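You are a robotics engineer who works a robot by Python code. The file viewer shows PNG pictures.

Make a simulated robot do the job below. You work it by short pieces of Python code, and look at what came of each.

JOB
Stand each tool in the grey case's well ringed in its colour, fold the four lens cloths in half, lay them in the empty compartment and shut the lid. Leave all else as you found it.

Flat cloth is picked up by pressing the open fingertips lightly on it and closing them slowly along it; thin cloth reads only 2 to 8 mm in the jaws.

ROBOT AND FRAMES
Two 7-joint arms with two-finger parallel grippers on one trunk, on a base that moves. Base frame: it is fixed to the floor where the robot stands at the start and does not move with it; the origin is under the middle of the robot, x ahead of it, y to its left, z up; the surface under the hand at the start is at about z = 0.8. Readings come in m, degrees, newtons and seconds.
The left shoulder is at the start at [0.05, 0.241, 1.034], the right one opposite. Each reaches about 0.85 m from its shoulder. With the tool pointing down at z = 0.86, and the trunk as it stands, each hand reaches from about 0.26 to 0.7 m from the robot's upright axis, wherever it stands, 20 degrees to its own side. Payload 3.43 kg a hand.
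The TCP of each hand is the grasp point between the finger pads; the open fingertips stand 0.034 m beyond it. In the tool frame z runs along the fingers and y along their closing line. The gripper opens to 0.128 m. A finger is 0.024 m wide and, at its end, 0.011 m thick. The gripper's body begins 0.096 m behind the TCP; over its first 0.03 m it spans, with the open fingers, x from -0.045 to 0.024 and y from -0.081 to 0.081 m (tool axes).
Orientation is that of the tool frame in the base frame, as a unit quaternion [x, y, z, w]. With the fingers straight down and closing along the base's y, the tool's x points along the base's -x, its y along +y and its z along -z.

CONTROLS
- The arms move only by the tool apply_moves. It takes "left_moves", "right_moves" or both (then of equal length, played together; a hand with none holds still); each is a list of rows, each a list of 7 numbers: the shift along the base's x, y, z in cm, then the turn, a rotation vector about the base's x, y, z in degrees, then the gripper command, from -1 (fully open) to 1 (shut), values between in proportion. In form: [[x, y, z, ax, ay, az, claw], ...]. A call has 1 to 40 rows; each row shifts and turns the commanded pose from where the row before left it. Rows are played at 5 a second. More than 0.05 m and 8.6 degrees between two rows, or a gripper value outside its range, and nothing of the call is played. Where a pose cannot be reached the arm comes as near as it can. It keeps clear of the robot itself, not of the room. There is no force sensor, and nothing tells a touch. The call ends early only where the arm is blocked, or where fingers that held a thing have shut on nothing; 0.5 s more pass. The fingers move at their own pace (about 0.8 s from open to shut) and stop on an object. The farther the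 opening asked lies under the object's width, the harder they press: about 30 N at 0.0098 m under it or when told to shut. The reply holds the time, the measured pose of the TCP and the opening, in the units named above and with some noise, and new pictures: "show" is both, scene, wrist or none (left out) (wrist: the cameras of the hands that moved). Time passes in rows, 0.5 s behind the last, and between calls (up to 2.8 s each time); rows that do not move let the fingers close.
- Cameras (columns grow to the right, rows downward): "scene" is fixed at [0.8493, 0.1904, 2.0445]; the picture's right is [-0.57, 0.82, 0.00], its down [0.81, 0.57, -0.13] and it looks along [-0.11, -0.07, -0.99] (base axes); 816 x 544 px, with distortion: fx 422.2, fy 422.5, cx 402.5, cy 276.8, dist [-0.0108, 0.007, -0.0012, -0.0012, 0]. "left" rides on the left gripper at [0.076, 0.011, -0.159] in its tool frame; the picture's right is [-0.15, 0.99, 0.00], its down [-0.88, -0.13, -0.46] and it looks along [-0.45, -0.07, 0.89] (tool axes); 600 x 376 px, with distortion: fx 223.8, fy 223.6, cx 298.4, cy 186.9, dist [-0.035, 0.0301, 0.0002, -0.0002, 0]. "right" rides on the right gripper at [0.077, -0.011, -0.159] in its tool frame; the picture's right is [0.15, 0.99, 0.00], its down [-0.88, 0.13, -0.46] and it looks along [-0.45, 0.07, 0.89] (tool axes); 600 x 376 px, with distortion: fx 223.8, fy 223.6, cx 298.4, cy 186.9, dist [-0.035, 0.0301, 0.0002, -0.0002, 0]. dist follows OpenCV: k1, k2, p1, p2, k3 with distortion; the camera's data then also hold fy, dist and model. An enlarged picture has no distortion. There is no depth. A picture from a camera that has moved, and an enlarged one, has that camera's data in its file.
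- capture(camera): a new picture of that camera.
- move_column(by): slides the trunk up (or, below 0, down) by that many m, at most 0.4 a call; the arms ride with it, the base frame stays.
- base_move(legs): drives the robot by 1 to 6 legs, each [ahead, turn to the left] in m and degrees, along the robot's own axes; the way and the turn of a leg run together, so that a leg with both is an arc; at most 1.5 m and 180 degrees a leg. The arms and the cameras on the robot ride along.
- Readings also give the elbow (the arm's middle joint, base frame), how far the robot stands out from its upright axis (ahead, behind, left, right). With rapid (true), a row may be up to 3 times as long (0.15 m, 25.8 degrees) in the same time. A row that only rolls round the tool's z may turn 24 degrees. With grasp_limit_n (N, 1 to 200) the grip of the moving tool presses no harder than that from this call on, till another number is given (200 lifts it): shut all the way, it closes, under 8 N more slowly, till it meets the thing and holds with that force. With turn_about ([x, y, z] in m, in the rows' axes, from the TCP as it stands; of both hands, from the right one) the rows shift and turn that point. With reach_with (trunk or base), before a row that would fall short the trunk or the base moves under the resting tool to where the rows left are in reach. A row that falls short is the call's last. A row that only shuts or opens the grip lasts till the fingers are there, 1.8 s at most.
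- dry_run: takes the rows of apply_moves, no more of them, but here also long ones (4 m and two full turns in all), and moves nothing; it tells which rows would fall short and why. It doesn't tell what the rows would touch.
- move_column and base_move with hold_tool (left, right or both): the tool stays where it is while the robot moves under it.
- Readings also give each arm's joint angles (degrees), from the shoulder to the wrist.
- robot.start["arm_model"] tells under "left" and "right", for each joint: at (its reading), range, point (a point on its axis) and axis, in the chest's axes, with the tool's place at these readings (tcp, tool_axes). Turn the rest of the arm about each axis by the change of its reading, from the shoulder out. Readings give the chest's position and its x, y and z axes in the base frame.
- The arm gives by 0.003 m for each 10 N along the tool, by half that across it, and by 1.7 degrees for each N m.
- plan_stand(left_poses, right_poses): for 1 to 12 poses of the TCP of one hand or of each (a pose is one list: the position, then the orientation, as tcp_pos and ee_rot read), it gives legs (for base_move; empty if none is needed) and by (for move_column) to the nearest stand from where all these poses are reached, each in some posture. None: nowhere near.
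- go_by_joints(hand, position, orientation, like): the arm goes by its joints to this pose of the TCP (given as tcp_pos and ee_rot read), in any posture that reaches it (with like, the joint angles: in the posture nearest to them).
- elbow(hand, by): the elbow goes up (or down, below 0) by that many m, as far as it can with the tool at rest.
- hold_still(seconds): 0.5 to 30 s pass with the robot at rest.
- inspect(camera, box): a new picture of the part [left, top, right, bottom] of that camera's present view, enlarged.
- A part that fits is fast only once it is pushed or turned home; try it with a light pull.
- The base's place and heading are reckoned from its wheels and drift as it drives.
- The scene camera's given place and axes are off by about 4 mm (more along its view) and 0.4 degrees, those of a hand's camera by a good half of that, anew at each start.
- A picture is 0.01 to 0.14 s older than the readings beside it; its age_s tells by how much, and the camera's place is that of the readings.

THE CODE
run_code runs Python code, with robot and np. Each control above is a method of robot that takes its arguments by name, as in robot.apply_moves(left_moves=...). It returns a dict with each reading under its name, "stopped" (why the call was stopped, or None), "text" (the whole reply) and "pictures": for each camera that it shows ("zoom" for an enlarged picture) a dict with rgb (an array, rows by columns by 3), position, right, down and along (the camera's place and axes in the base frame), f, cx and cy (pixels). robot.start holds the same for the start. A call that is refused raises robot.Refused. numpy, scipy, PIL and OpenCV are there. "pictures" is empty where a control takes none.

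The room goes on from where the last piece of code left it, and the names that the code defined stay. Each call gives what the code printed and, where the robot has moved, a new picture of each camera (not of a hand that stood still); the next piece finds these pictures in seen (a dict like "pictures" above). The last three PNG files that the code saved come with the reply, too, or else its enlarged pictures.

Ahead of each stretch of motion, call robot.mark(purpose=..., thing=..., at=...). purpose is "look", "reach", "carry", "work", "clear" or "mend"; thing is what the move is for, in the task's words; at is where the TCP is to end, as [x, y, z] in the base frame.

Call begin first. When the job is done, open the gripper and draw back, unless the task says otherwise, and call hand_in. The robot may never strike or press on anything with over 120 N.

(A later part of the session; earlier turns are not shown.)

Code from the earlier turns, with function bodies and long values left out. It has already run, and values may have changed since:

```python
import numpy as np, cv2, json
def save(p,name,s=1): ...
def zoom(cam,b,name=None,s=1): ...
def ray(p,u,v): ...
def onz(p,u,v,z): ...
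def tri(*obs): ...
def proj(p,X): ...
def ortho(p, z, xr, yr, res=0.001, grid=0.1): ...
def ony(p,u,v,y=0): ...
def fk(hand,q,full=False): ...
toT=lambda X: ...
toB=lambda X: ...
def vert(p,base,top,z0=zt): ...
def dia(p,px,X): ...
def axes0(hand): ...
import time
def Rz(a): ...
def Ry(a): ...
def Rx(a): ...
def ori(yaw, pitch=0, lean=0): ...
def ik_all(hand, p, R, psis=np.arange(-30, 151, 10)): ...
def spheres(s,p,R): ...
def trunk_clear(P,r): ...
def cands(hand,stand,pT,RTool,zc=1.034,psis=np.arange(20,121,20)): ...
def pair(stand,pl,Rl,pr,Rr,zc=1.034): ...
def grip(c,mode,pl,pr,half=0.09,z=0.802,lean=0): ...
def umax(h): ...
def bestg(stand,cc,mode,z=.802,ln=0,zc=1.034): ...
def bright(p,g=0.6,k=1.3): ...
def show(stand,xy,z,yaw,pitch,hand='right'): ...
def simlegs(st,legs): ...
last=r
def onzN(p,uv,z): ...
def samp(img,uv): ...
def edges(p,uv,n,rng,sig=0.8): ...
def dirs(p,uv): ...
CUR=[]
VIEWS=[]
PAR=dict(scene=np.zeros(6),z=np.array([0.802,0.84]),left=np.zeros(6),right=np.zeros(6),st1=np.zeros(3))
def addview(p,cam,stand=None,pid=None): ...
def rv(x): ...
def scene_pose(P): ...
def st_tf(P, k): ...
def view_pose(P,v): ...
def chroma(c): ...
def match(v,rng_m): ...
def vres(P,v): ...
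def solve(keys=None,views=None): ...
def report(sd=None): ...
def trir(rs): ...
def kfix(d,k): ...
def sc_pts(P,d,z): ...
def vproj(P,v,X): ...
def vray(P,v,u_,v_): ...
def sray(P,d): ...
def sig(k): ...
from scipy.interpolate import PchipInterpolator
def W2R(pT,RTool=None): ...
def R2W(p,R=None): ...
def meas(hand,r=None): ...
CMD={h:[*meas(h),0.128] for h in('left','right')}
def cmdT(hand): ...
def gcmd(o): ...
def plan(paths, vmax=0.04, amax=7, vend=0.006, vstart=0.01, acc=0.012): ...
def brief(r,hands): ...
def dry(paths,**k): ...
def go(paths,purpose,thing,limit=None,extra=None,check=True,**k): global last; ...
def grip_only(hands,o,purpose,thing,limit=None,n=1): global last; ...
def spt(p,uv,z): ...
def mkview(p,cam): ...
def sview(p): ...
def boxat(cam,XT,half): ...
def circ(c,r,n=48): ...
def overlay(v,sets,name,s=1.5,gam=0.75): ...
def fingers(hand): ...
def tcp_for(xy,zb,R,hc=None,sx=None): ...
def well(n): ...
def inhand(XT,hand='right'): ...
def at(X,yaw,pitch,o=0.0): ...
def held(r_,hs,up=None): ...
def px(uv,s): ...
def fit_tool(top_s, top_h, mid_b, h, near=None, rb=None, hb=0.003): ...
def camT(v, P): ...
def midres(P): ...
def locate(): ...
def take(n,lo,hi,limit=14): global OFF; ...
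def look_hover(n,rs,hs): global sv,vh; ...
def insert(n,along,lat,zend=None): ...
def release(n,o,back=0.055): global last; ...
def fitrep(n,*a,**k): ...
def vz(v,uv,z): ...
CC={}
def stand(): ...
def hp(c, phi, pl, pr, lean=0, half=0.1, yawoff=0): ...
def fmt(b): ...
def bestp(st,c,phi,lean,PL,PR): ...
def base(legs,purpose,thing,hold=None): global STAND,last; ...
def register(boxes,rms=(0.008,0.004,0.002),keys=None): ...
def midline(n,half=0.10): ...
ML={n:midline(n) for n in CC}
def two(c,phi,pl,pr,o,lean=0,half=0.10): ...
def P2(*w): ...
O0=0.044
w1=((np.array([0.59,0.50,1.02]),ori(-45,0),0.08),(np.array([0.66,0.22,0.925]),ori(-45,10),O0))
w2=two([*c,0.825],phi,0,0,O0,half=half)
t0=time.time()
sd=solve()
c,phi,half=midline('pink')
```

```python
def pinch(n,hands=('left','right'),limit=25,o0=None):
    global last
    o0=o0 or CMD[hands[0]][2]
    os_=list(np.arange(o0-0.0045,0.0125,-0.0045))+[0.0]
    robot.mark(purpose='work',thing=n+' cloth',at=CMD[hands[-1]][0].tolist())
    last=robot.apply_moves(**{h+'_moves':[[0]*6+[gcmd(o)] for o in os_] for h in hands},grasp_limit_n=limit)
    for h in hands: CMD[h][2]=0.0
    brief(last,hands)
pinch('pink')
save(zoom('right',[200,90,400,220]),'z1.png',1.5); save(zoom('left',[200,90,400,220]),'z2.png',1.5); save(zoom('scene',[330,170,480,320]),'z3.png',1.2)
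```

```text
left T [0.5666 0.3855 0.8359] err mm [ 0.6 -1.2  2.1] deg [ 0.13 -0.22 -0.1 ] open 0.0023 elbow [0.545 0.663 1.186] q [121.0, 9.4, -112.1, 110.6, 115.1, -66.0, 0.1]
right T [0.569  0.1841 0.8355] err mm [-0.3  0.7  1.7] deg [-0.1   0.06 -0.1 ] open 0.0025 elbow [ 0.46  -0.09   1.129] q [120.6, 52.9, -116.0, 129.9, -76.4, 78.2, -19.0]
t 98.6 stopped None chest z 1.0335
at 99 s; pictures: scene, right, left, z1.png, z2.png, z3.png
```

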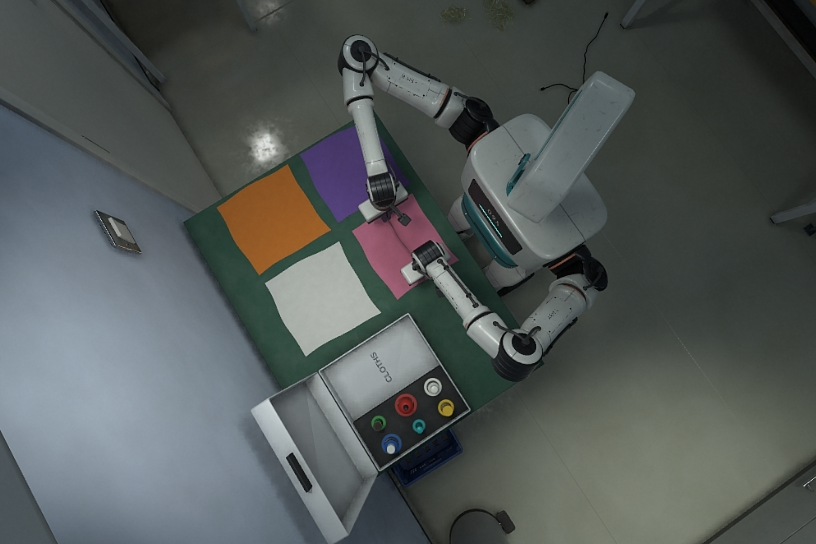

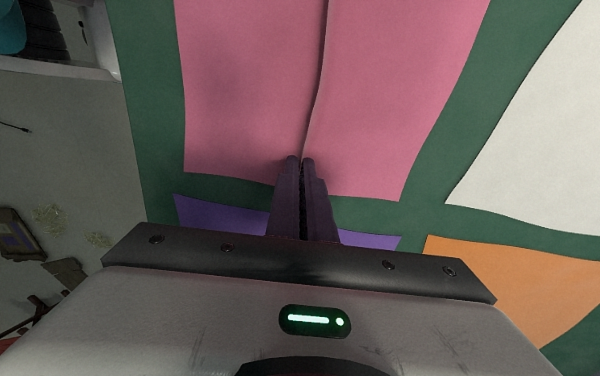

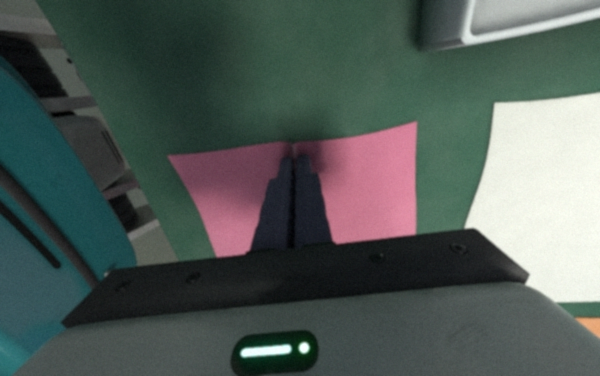

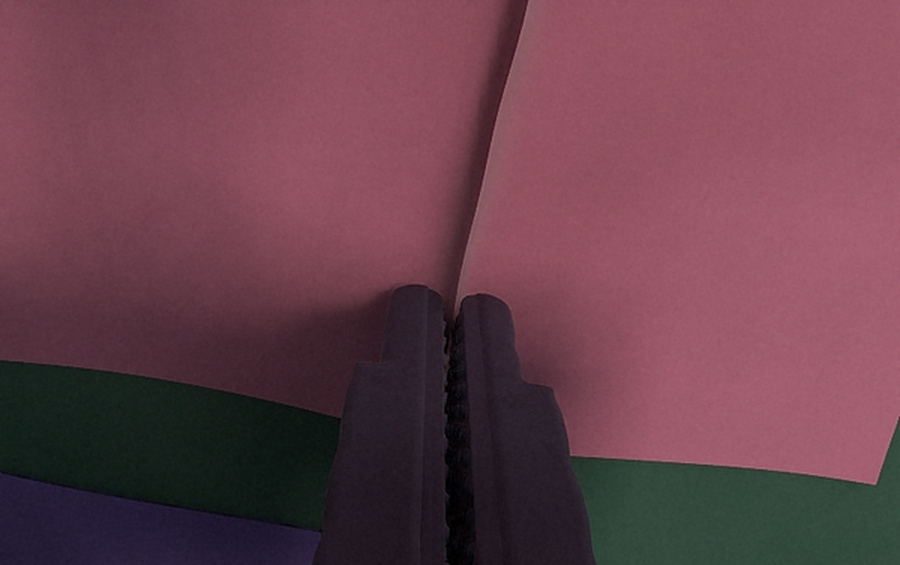

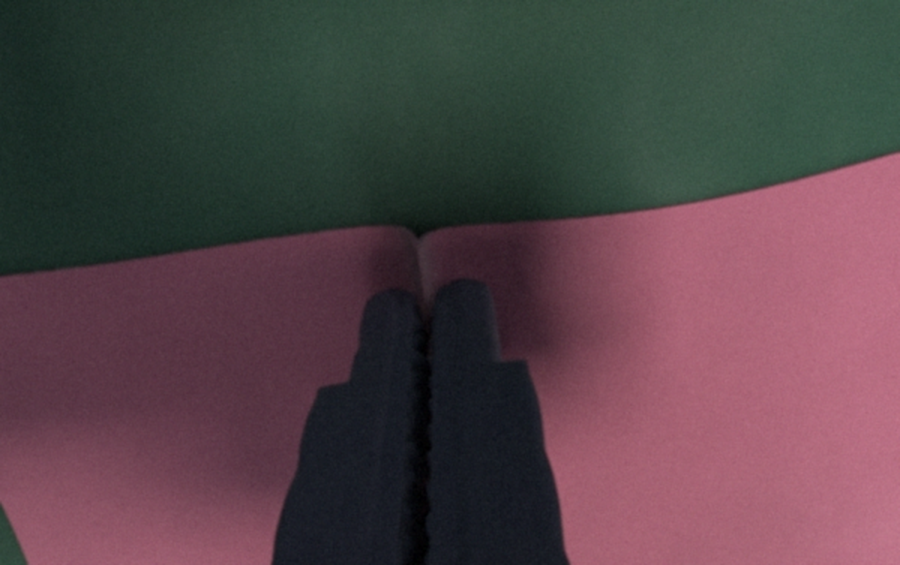

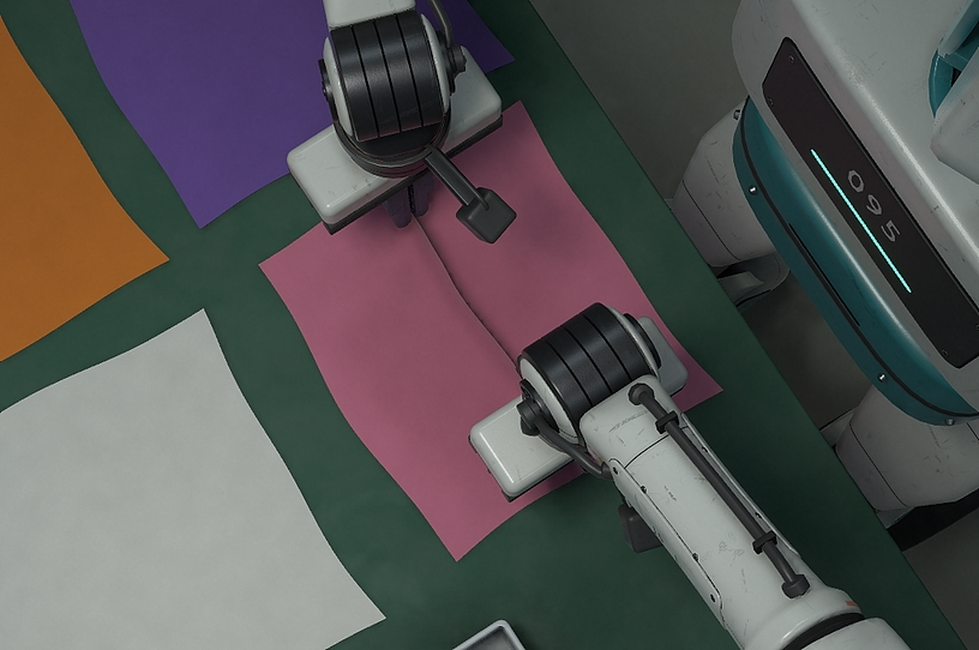

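```python
r=go(P2(two([*c,0.94],phi,0,0,0.0,half=half-0.001)),'work','pink cloth',vmax=0.02,vstart=0.005,vend=0.008,acc=0.005)
save(zoom('right',[150,0,450,220]),'z1.png',1.5); save(zoom('left',[150,30,450,230]),'z2.png',1.5); save(zoom('scene',[330,160,480,310]),'z3.png',1.2)
```

```text
10 rows
left T [0.5663 0.3857 0.9742] err mm [0.3 0.  0.2] deg [ 0.13 -0.22 -0.1 ] open 0.0023 elbow [0.506 0.679 1.236] q [131.9, 12.8, -101.0, 101.6, 129.9, -82.7, -7.5]
right T [0.5683 0.1842 0.9739] err mm [-0.9 -0.2 -0.1] deg [-0.1   0.06  0.06] open 0.0023 elbow [ 0.434 -0.083  1.177] q [134.6, 51.1, -105.5, 119.9, -56.5, 94.3, -24.3]
t 101.1 stopped None chest z 1.0337
at 102 s; pictures: scene, right, left, z1.png, z2.png, z3.png
```

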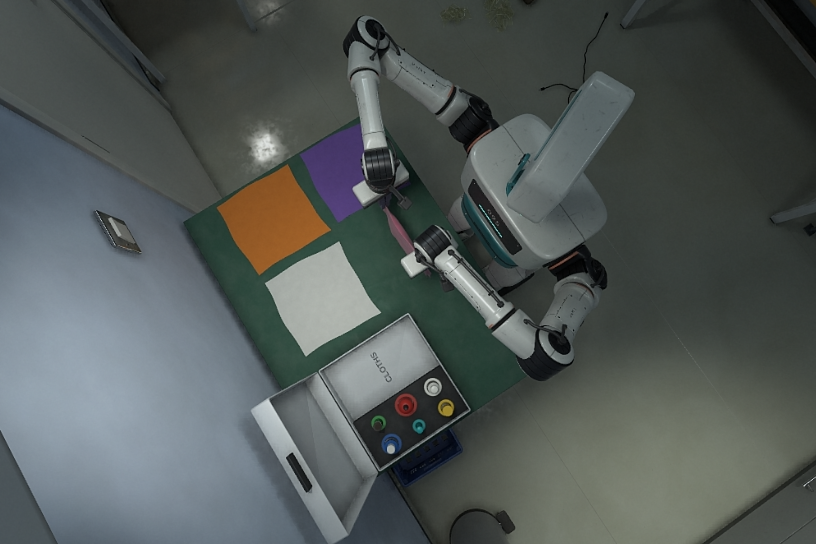

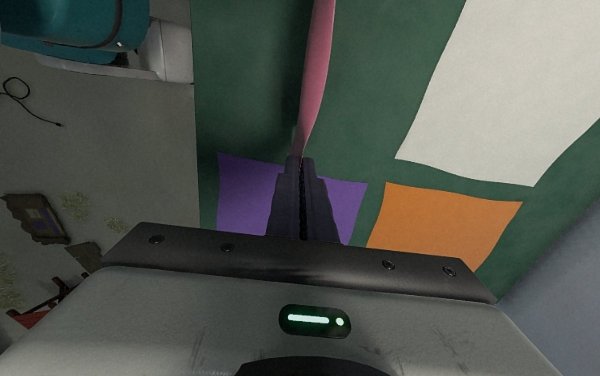

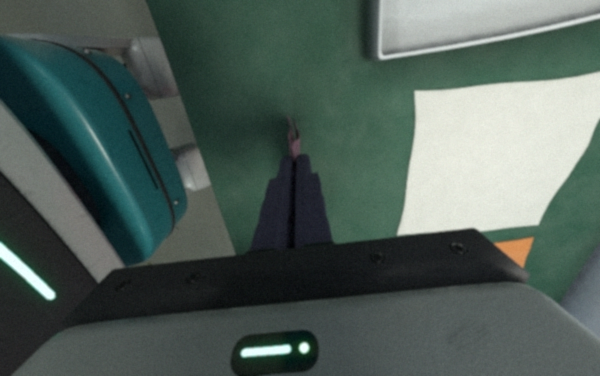

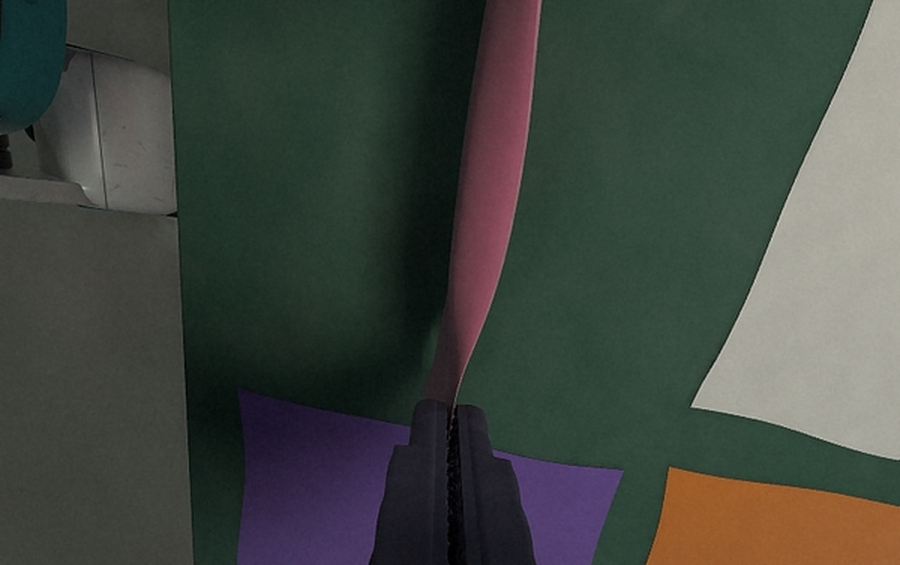

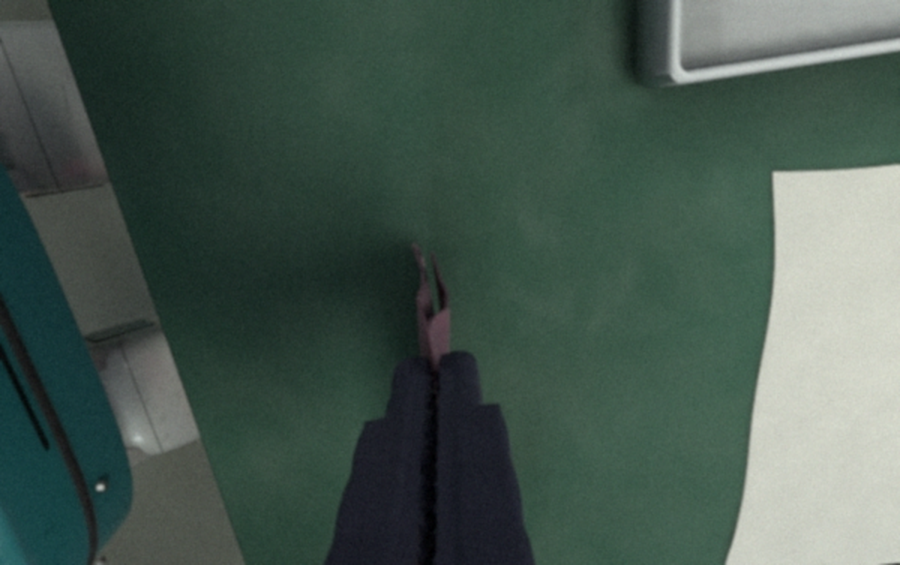

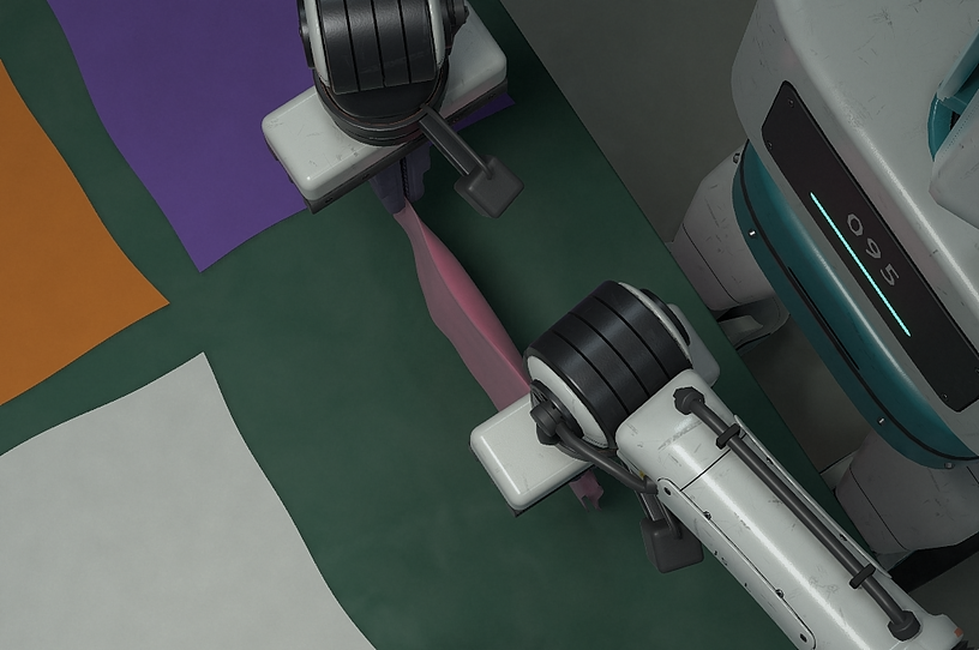

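```python
vl=mkview(zoom('left',[150,30,450,230]),'left'); svv=sview(zoom('scene',[330,160,480,310]))
print(trir([vray(PAR,vl,*px((415,245),1.5)),vray(PAR,svv,*px((600,509),1.2))]))
HALF=half-0.0025
base([[-0.032,27.0]],'carry','pink cloth')
register([('right',[0,0,330,250]),('right',[270,0,600,250])],rms=(0.004,0.002))
def lay_paths(zfloor,hang=0.106,v_end=0.515,uc=0.8185):
    v0=0.632
    pre=[two([uc,0.575,0.972],0,28,26,0.0,lean=14,half=HALF),two([uc,v0,zfloor+hang+0.012],0,30,28,0.0,lean=20,half=HALF)]
    lay=[two([uc,v0-0.02,zfloor+hang-0.008],0,30,27,0.0,lean=19,half=HALF),two([uc,v_end,zfloor+0.012],0,28,22,0.0,lean=14,half=HALF)]
    return pre,lay
pre,lay=lay_paths(0.805)
mid=two([0.68,0.50,0.975],-28,16,12,0.0,lean=5,half=HALF)
st=stand()
for w_ in [mid]+pre+lay: print(fmt(pair(st,w_[0][0],w_[0][1],w_[1][0],w_[1][1])))
dry(P2(mid,*pre,*lay))
```

```text
(array([0.6752, 0.1696, 0.8467]), [0.0004, 0.0004])
None stand [ 0.197  0.379 27.268] planned [ 0.1976  0.3785 27.4677]
left T [0.4993 0.5306 0.9743] err mm [0. 0. 0.] deg [0. 0. 0.] open 0.0023 elbow [0.313 0.766 1.236] q [131.9, 12.8, -101.0, 101.6, 129.9, -82.8, -7.1]
right T [0.5922 0.3524 0.9742] err mm [0. 0. 0.] deg [0. 0. 0.] open 0.0023 elbow [0.593 0.054 1.177] q [134.6, 51.0, -105.5, 119.7, -56.5, 94.3, -24.3]
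t 104.1 stopped None chest z 1.0337
st [4.321  7.2854 6.3786] +- [0.5732 0.5128 1.0697] [('right', 30, 0.08), ('right', 43, 0.1)]
stand [ 0.198  0.379 27.465]
sc0.053 psi 120/120 gap 0.053 L 0.437/0.490 [131, 15, -101, 96, 119, -75, 22] [133, 27, -119, 81, -65, 88, -79]
sc0.032 psi 120/120 gap 0.042 L 0.501/0.580 [124, 0, -101, 77, 96, -78, 46] [118, 11, -118, 45, -71, 70, -119]
sc0.033 psi 120/120 gap 0.041 L 0.470/0.579 [120, 6, -107, 87, 85, -74, 49] [112, 8, -117, 45, -75, 59, -111]
sc0.044 psi 80/60 gap 0.044 L 0.469/0.568 [91, 4, -75, 87, 55, -99, 43] [87, 11, -58, 51, -129, 83, -115]
sc0.041 psi 80/80 gap 0.053 L 0.488/0.534 [85, -7, -82, 82, 53, -94, 53] [87, 29, -78, 66, -111, 76, -113]
19 rows
every row is in reach
at 104 s; pictures: scene, right, left, 159_zoom.png, 161_zoom.png, 162_zoom.png
```

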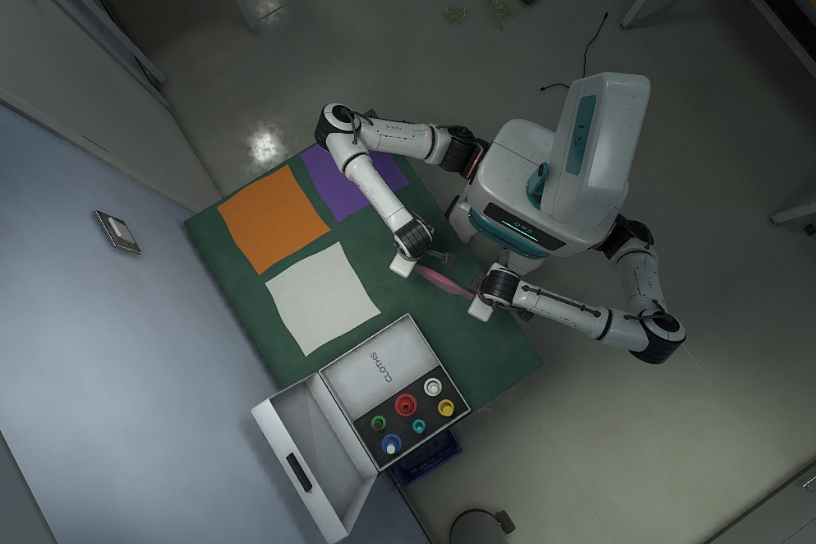

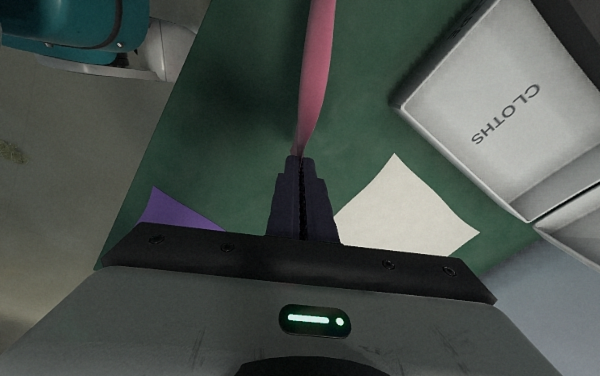

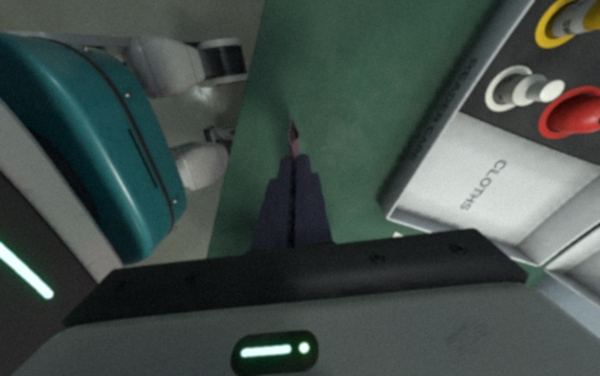

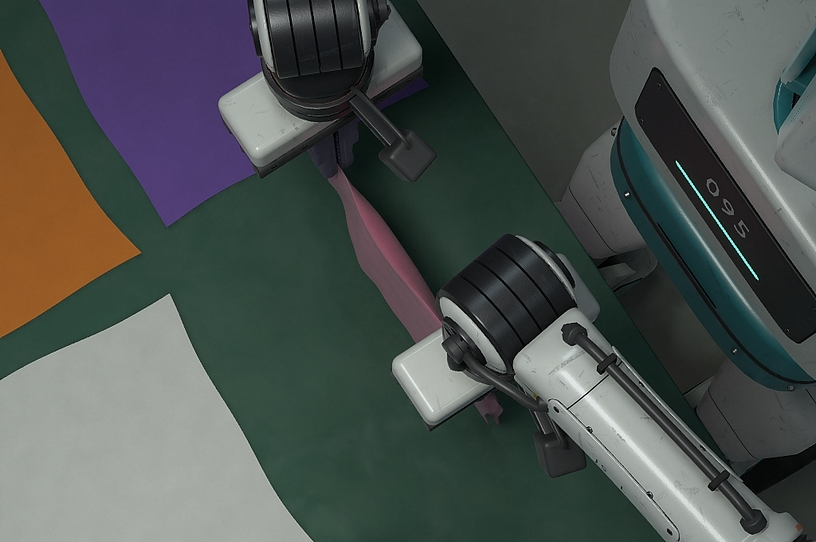

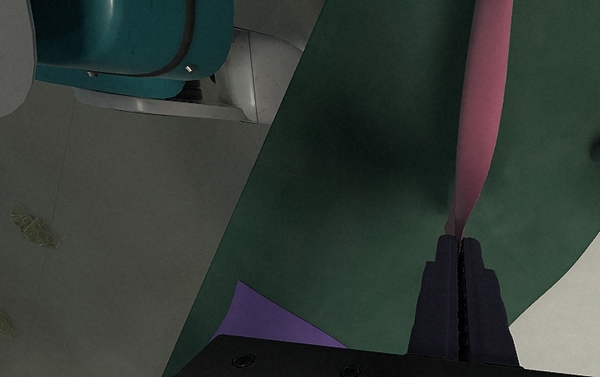

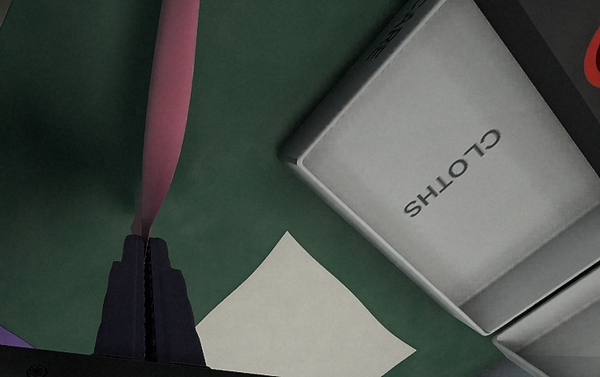

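```python
def pairstate():
    (a,Ra,_),(b,Rb,_)=cmdT('left'),cmdT('right'); a=a+Ra[:,2]*0.034; b=b+Rb[:,2]*0.034; d=b-a; phi=np.degrees(np.arctan2(d[1],d[0])); out=[]
    for R_ in(Ra,Rb):
        z=Rz(-phi)@R_[:,2]; out.append((np.degrees(np.arcsin(z[0])),np.degrees(np.arctan2(z[1],-z[2]))))
    return np.array([*((a+b)/2),phi,out[0][0],out[1][0],(out[0][1]+out[1][1])/2,np.linalg.norm(d)/2])
def pairpath(ws,o=0.0,n=24,start=None):
    # ws rows: u,v,z,phi,pitch left,pitch right,lean,half
    W=np.array([pairstate() if start is None else start]+[list(x) for x in ws],float); dW=np.diff(W,axis=0)
    s=np.r_[0,np.cumsum(np.maximum(np.linalg.norm(dW[:,:3],axis=1),np.abs(dW[:,3:7]).max(1)*0.003))]
    F=PchipInterpolator(s,W); X=F(np.linspace(0,s[-1],n+1))[1:]
    return P2(*[two(x[:3],x[3],x[4],x[5],o,lean=x[6],half=x[7]) for x in X])
print(pairstate())
UC=0.8185
w_pre=[[0.65,0.485,0.975,-32,14,11,4,HALF],[0.80,0.575,0.972,-2,27,25,13,HALF],[UC,0.628,0.925,0,30,28,20,HALF]]
r=go(pairpath(w_pre),'carry','pink cloth',vmax=0.028,vend=0.005,vstart=0.008,acc=0.006)
save(zoom('right',[130,0,470,220]),'z1.png',1.5); save(zoom('left',[150,0,450,200]),'z2.png',1.5); save(zoom('scene',[310,300,490,450]),'z3.png',1.2)
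```

```text
[  0.5465   0.4436   0.9403 -62.3089  -0.0779  -0.0067  -0.0389   0.1005]
20 rows
left T [0.7025 0.6185 0.9525] err mm [ 0.2  0.6 -0.2] deg [ 0.14  0.02 -0.12] open 0.0023 elbow [0.342 0.693 1.249] q [136.3, -2.5, -127.0, 86.7, 105.3, -55.9, 47.1]
right T [0.9009 0.618  0.9534] err mm [-0.8  0.3  0.2] deg [ 0.   -0.03 -0.04] open 0.0023 elbow [0.634 0.291 1.119] q [106.8, 10.7, -102.7, 46.7, -89.3, 65.3, -109.4]
t 108.6 stopped None chest z 1.0342
at 109 s; pictures: scene, right, left, z1.png, z2.png, z3.png
```

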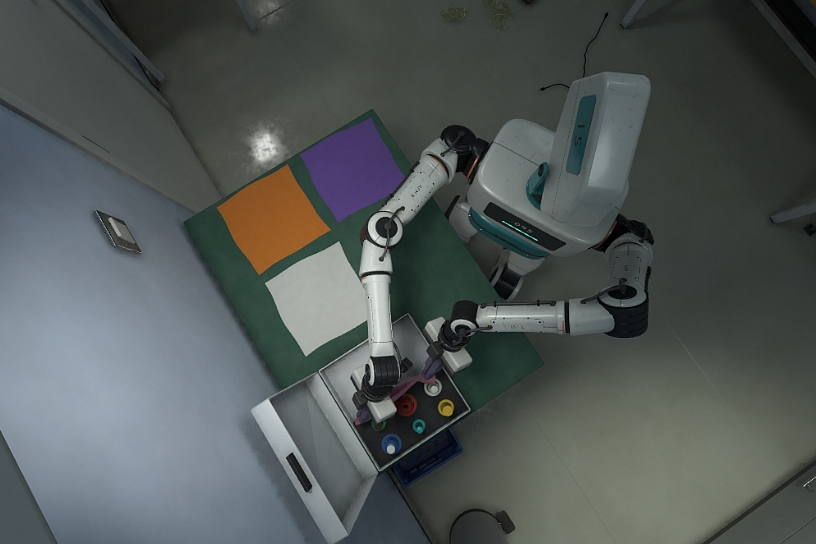

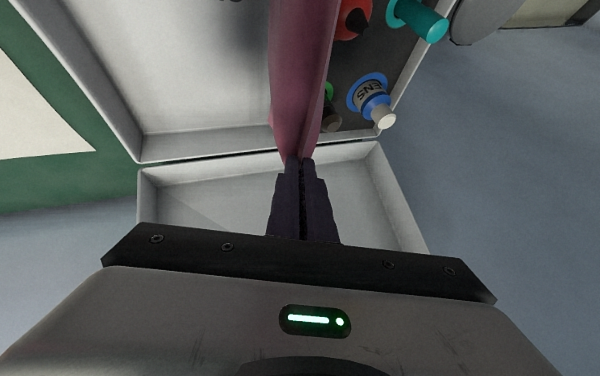

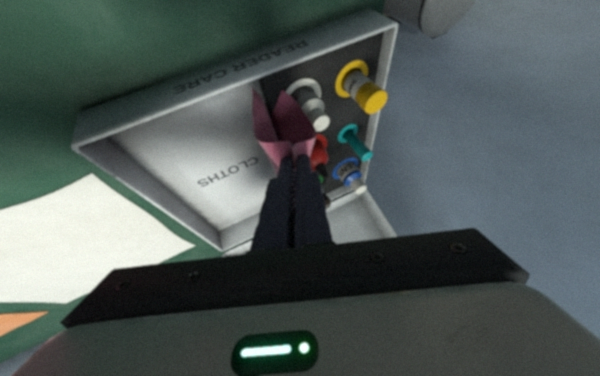

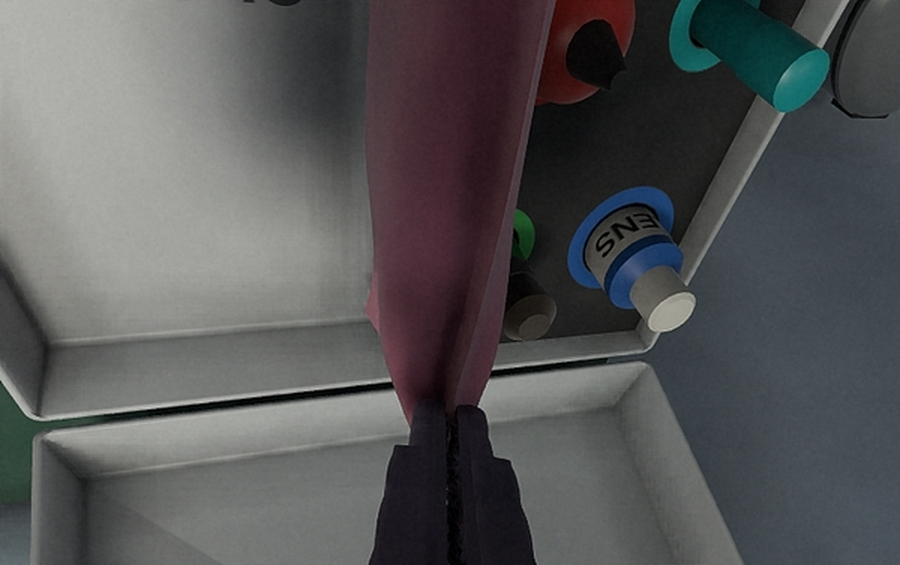

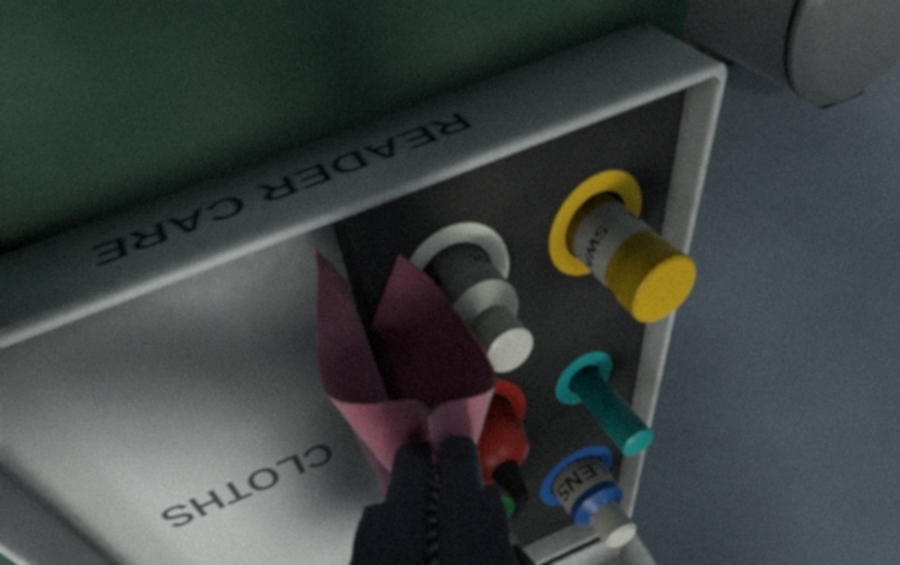

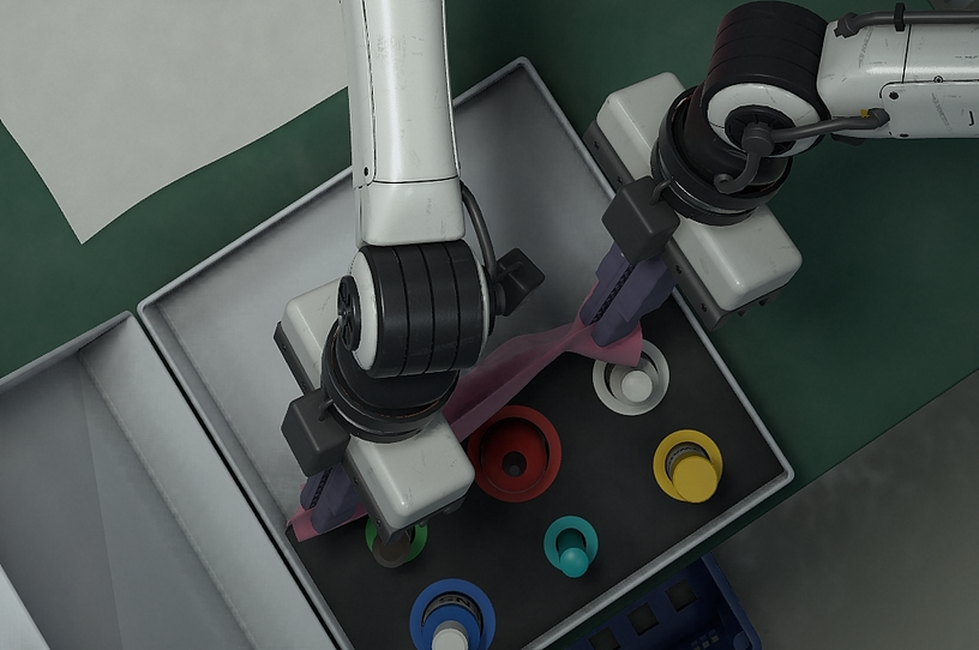

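```python
w_lay=[[UC,0.618,0.902,0,25,25,20,HALF],[UC,0.585,0.868,0,18,19,19,HALF+0.001],[UC,0.515,0.819,0,10,11,14,HALF+0.002]]
pp=pairpath(w_lay); st=stand()
for i in (5,11,17,23): print(fmt(pair(st,pp['left'][i][0],pp['left'][i][1],pp['right'][i][0],pp['right'][i][1])))
kw=dict(vmax=0.014,vend=0.005,vstart=0.006,acc=0.004)
rows,_=plan(pp,**kw); t=robot.dry_run(**rows)['text']; print(t)
if 'every row is in reach' in t:
    r=go(pp,'carry','pink cloth',**kw)
    save(zoom('right',[130,0,470,220]),'z1.png',1.5); save(zoom('left',[150,0,480,230]),'z2.png',1.5); save(zoom('scene',[310,300,490,450]),'z3.png',1.2)
```

```text
sc0.036 psi 120/120 gap 0.036 L 0.501/0.575 [117, -1, -107, 77, 90, -78, 46] [110, 12, -119, 47, -70, 58, -116]
sc0.036 psi 100/120 gap 0.038 L 0.526/0.576 [102, -6, -92, 69, 78, -92, 44] [109, 15, -120, 47, -64, 59, -122]
sc0.025 psi 100/120 gap 0.041 L 0.548/0.577 [100, -13, -93, 60, 81, -93, 43] [107, 17, -121, 46, -61, 62, -128]
sc0.012 psi 80/40 gap 0.030 L 0.566/0.579 [90, -19, -79, 52, 66, -100, 39] [77, 14, -38, 45, -134, 94, -135]
left hand would fall short: row 13 (row 13: the arm would meet the robot's body; short by 0.005 m and 1.0 degrees; no clear posture reaches the last pose from here; it does with the base 0.1 m ahead and 0.0 to the left; it does with the tool turned by [-13.0, 6.0, -3.0] degrees about the base axes; with reach_with the robot looks for a place from which the rows are in reach)
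at 109 s; pictures: scene
```

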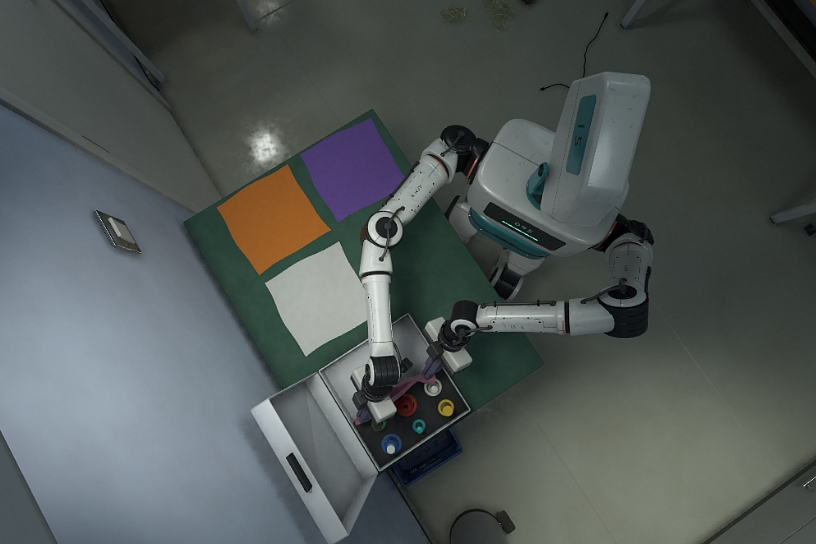

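```python
w_lay=[[UC,0.618,0.902,0,26,25,20,HALF],[UC,0.585,0.868,0,21,20,17,HALF+0.001],[UC,0.515,0.819,0,17,16,10,HALF+0.002]]
pp=pairpath(w_lay)
for i in (11,17,23): print(fmt(pair(st,pp['left'][i][0],pp['left'][i][1],pp['right'][i][0],pp['right'][i][1])))
rows,_=plan(pp,**kw); t=robot.dry_run(**rows)['text']; print(t)
if 'every row is in reach' in t:
    r=go(pp,'carry','pink cloth',**kw)
    save(zoom('right',[130,0,470,220]),'z1.png',1.5); save(zoom('left',[150,0,480,230]),'z2.png',1.5); save(zoom('scene',[310,300,490,450]),'z3.png',1.2)
```

```text
sc0.035 psi 120/120 gap 0.043 L 0.509/0.577 [114, -5, -108, 75, 92, -77, 48] [109, 13, -120, 46, -67, 61, -121]
sc0.038 psi 100/120 gap 0.045 L 0.521/0.574 [101, -7, -93, 71, 79, -87, 48] [108, 16, -121, 48, -67, 63, -123]
sc0.032 psi 80/60 gap 0.047 L 0.529/0.568 [88, -11, -80, 68, 65, -95, 46] [81, 19, -58, 51, -123, 89, -126]
every row is in reach
13 rows
left T [0.7071 0.5091 0.8515] err mm [-0.3 -0.2  0.5] deg [ 0.2  -0.03 -0.08] open 0.0023 elbow [0.414 0.653 1.156] q [116.3, -15.1, -117.3, 67.7, 107.9, -66.9, 48.2]
right T [0.9094 0.5095 0.852 ] err mm [-0.8  0.1  0.8] deg [0.38 0.04 0.36] open 0.0023 elbow [0.658 0.233 1.079] q [99.8, 22.6, -103.1, 51.7, -84.8, 71.0, -122.2]
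t 112.1 stopped None chest z 1.0335
at 112 s; pictures: scene, right, left, z1.png, z2.png, z3.png
```

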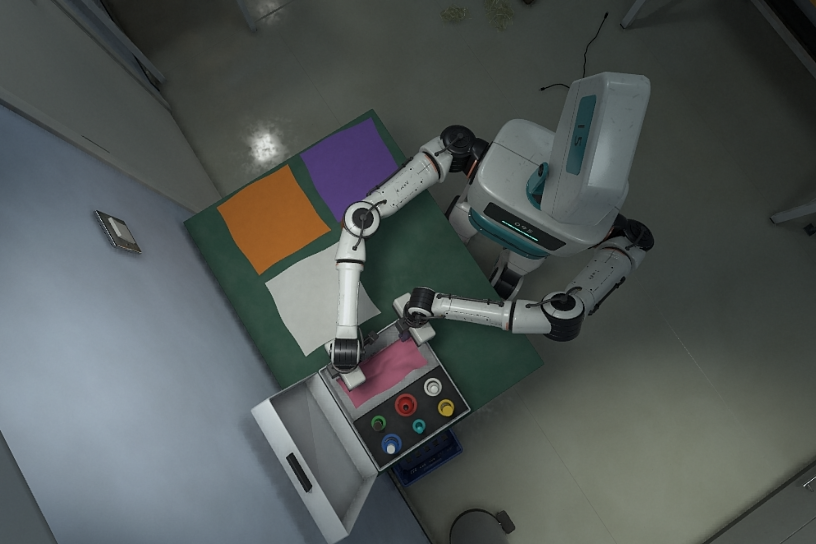

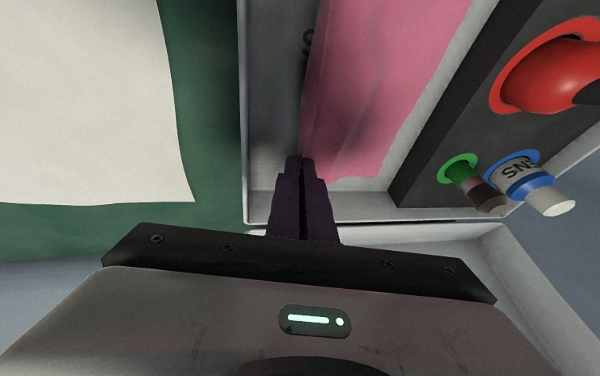

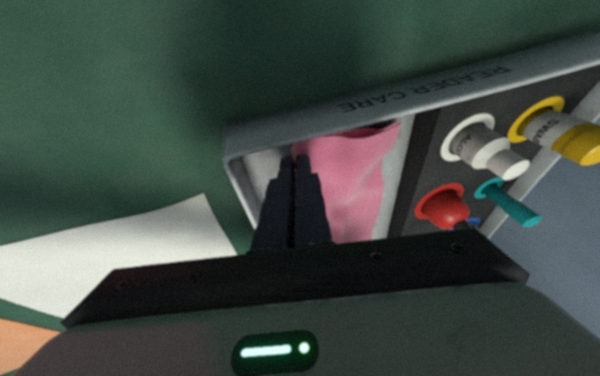

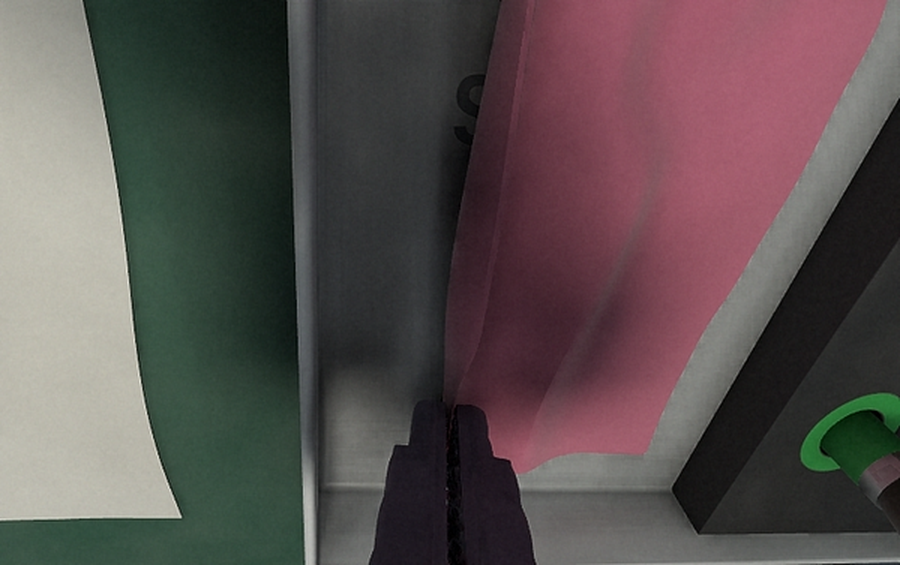

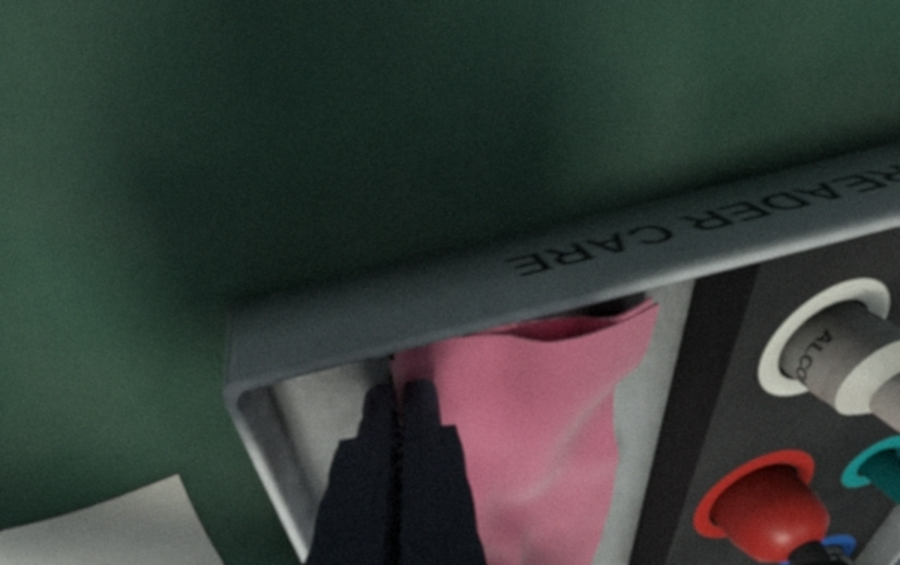

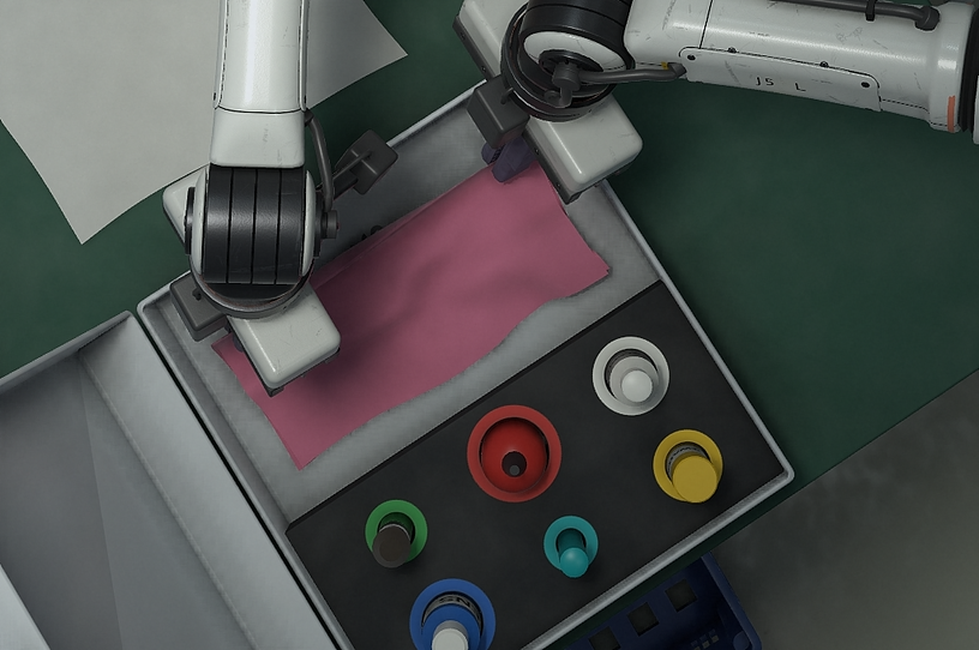

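```python
def letgo(n,o=0.02,top=0.90):
    global last
    s=pairstate(); 
    for h in CMD: CMD[h][2]=o
    ws=[[s[0],s[1]-0.012,s[2]+0.011,*s[3:]],[s[0],s[1]-0.018,s[2]+0.04,*s[3:]],[s[0]-0.005,s[1]-0.02,top,s[3],s[4]+3,s[5]+3,s[6]-5,s[7]]]
    rows,ends=plan(pairpath(ws,o=o),vmax=0.02,vstart=0.004,vend=0.012,acc=0.004)
    for k in rows: rows[k]=[[0]*6+[gcmd(o)]]+rows[k]
    t=robot.dry_run(**rows)['text']; print(t); assert 'every row is in reach' in t
    robot.mark(purpose='clear',thing=n+' cloth',at=ends['right'][0].tolist())
    last=robot.apply_moves(**rows); CMD.update(ends); brief(last,['left','right'])
    save(zoom('right',[130,0,470,220]),'z1.png',1.5); save(zoom('left',[150,0,480,230]),'z2.png',1.5); save(zoom('scene',[310,300,490,450]),'z3.png',1.2)
letgo('pink')
```

```text
every row is in reach
left T [0.7002 0.492  0.9319] err mm [-0.5 -0.2  0.1] deg [ 0.14 -0.14  0.09] open 0.0203 elbow [0.401 0.677 1.176] q [119.1, -9.5, -104.5, 70.1, 105.0, -73.7, 49.4]
right T [0.9042 0.4917 0.9326] err mm [ 0.6 -0.5  0.6] deg [ 0.05  0.14 -0.17] open 0.0204 elbow [0.648 0.233 1.125] q [109.0, 21.5, -105.3, 52.3, -84.4, 80.1, -121.7]
t 114.8 stopped None chest z 1.0337
at 115 s; pictures: scene, right, left, z1.png, z2.png, z3.png
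```

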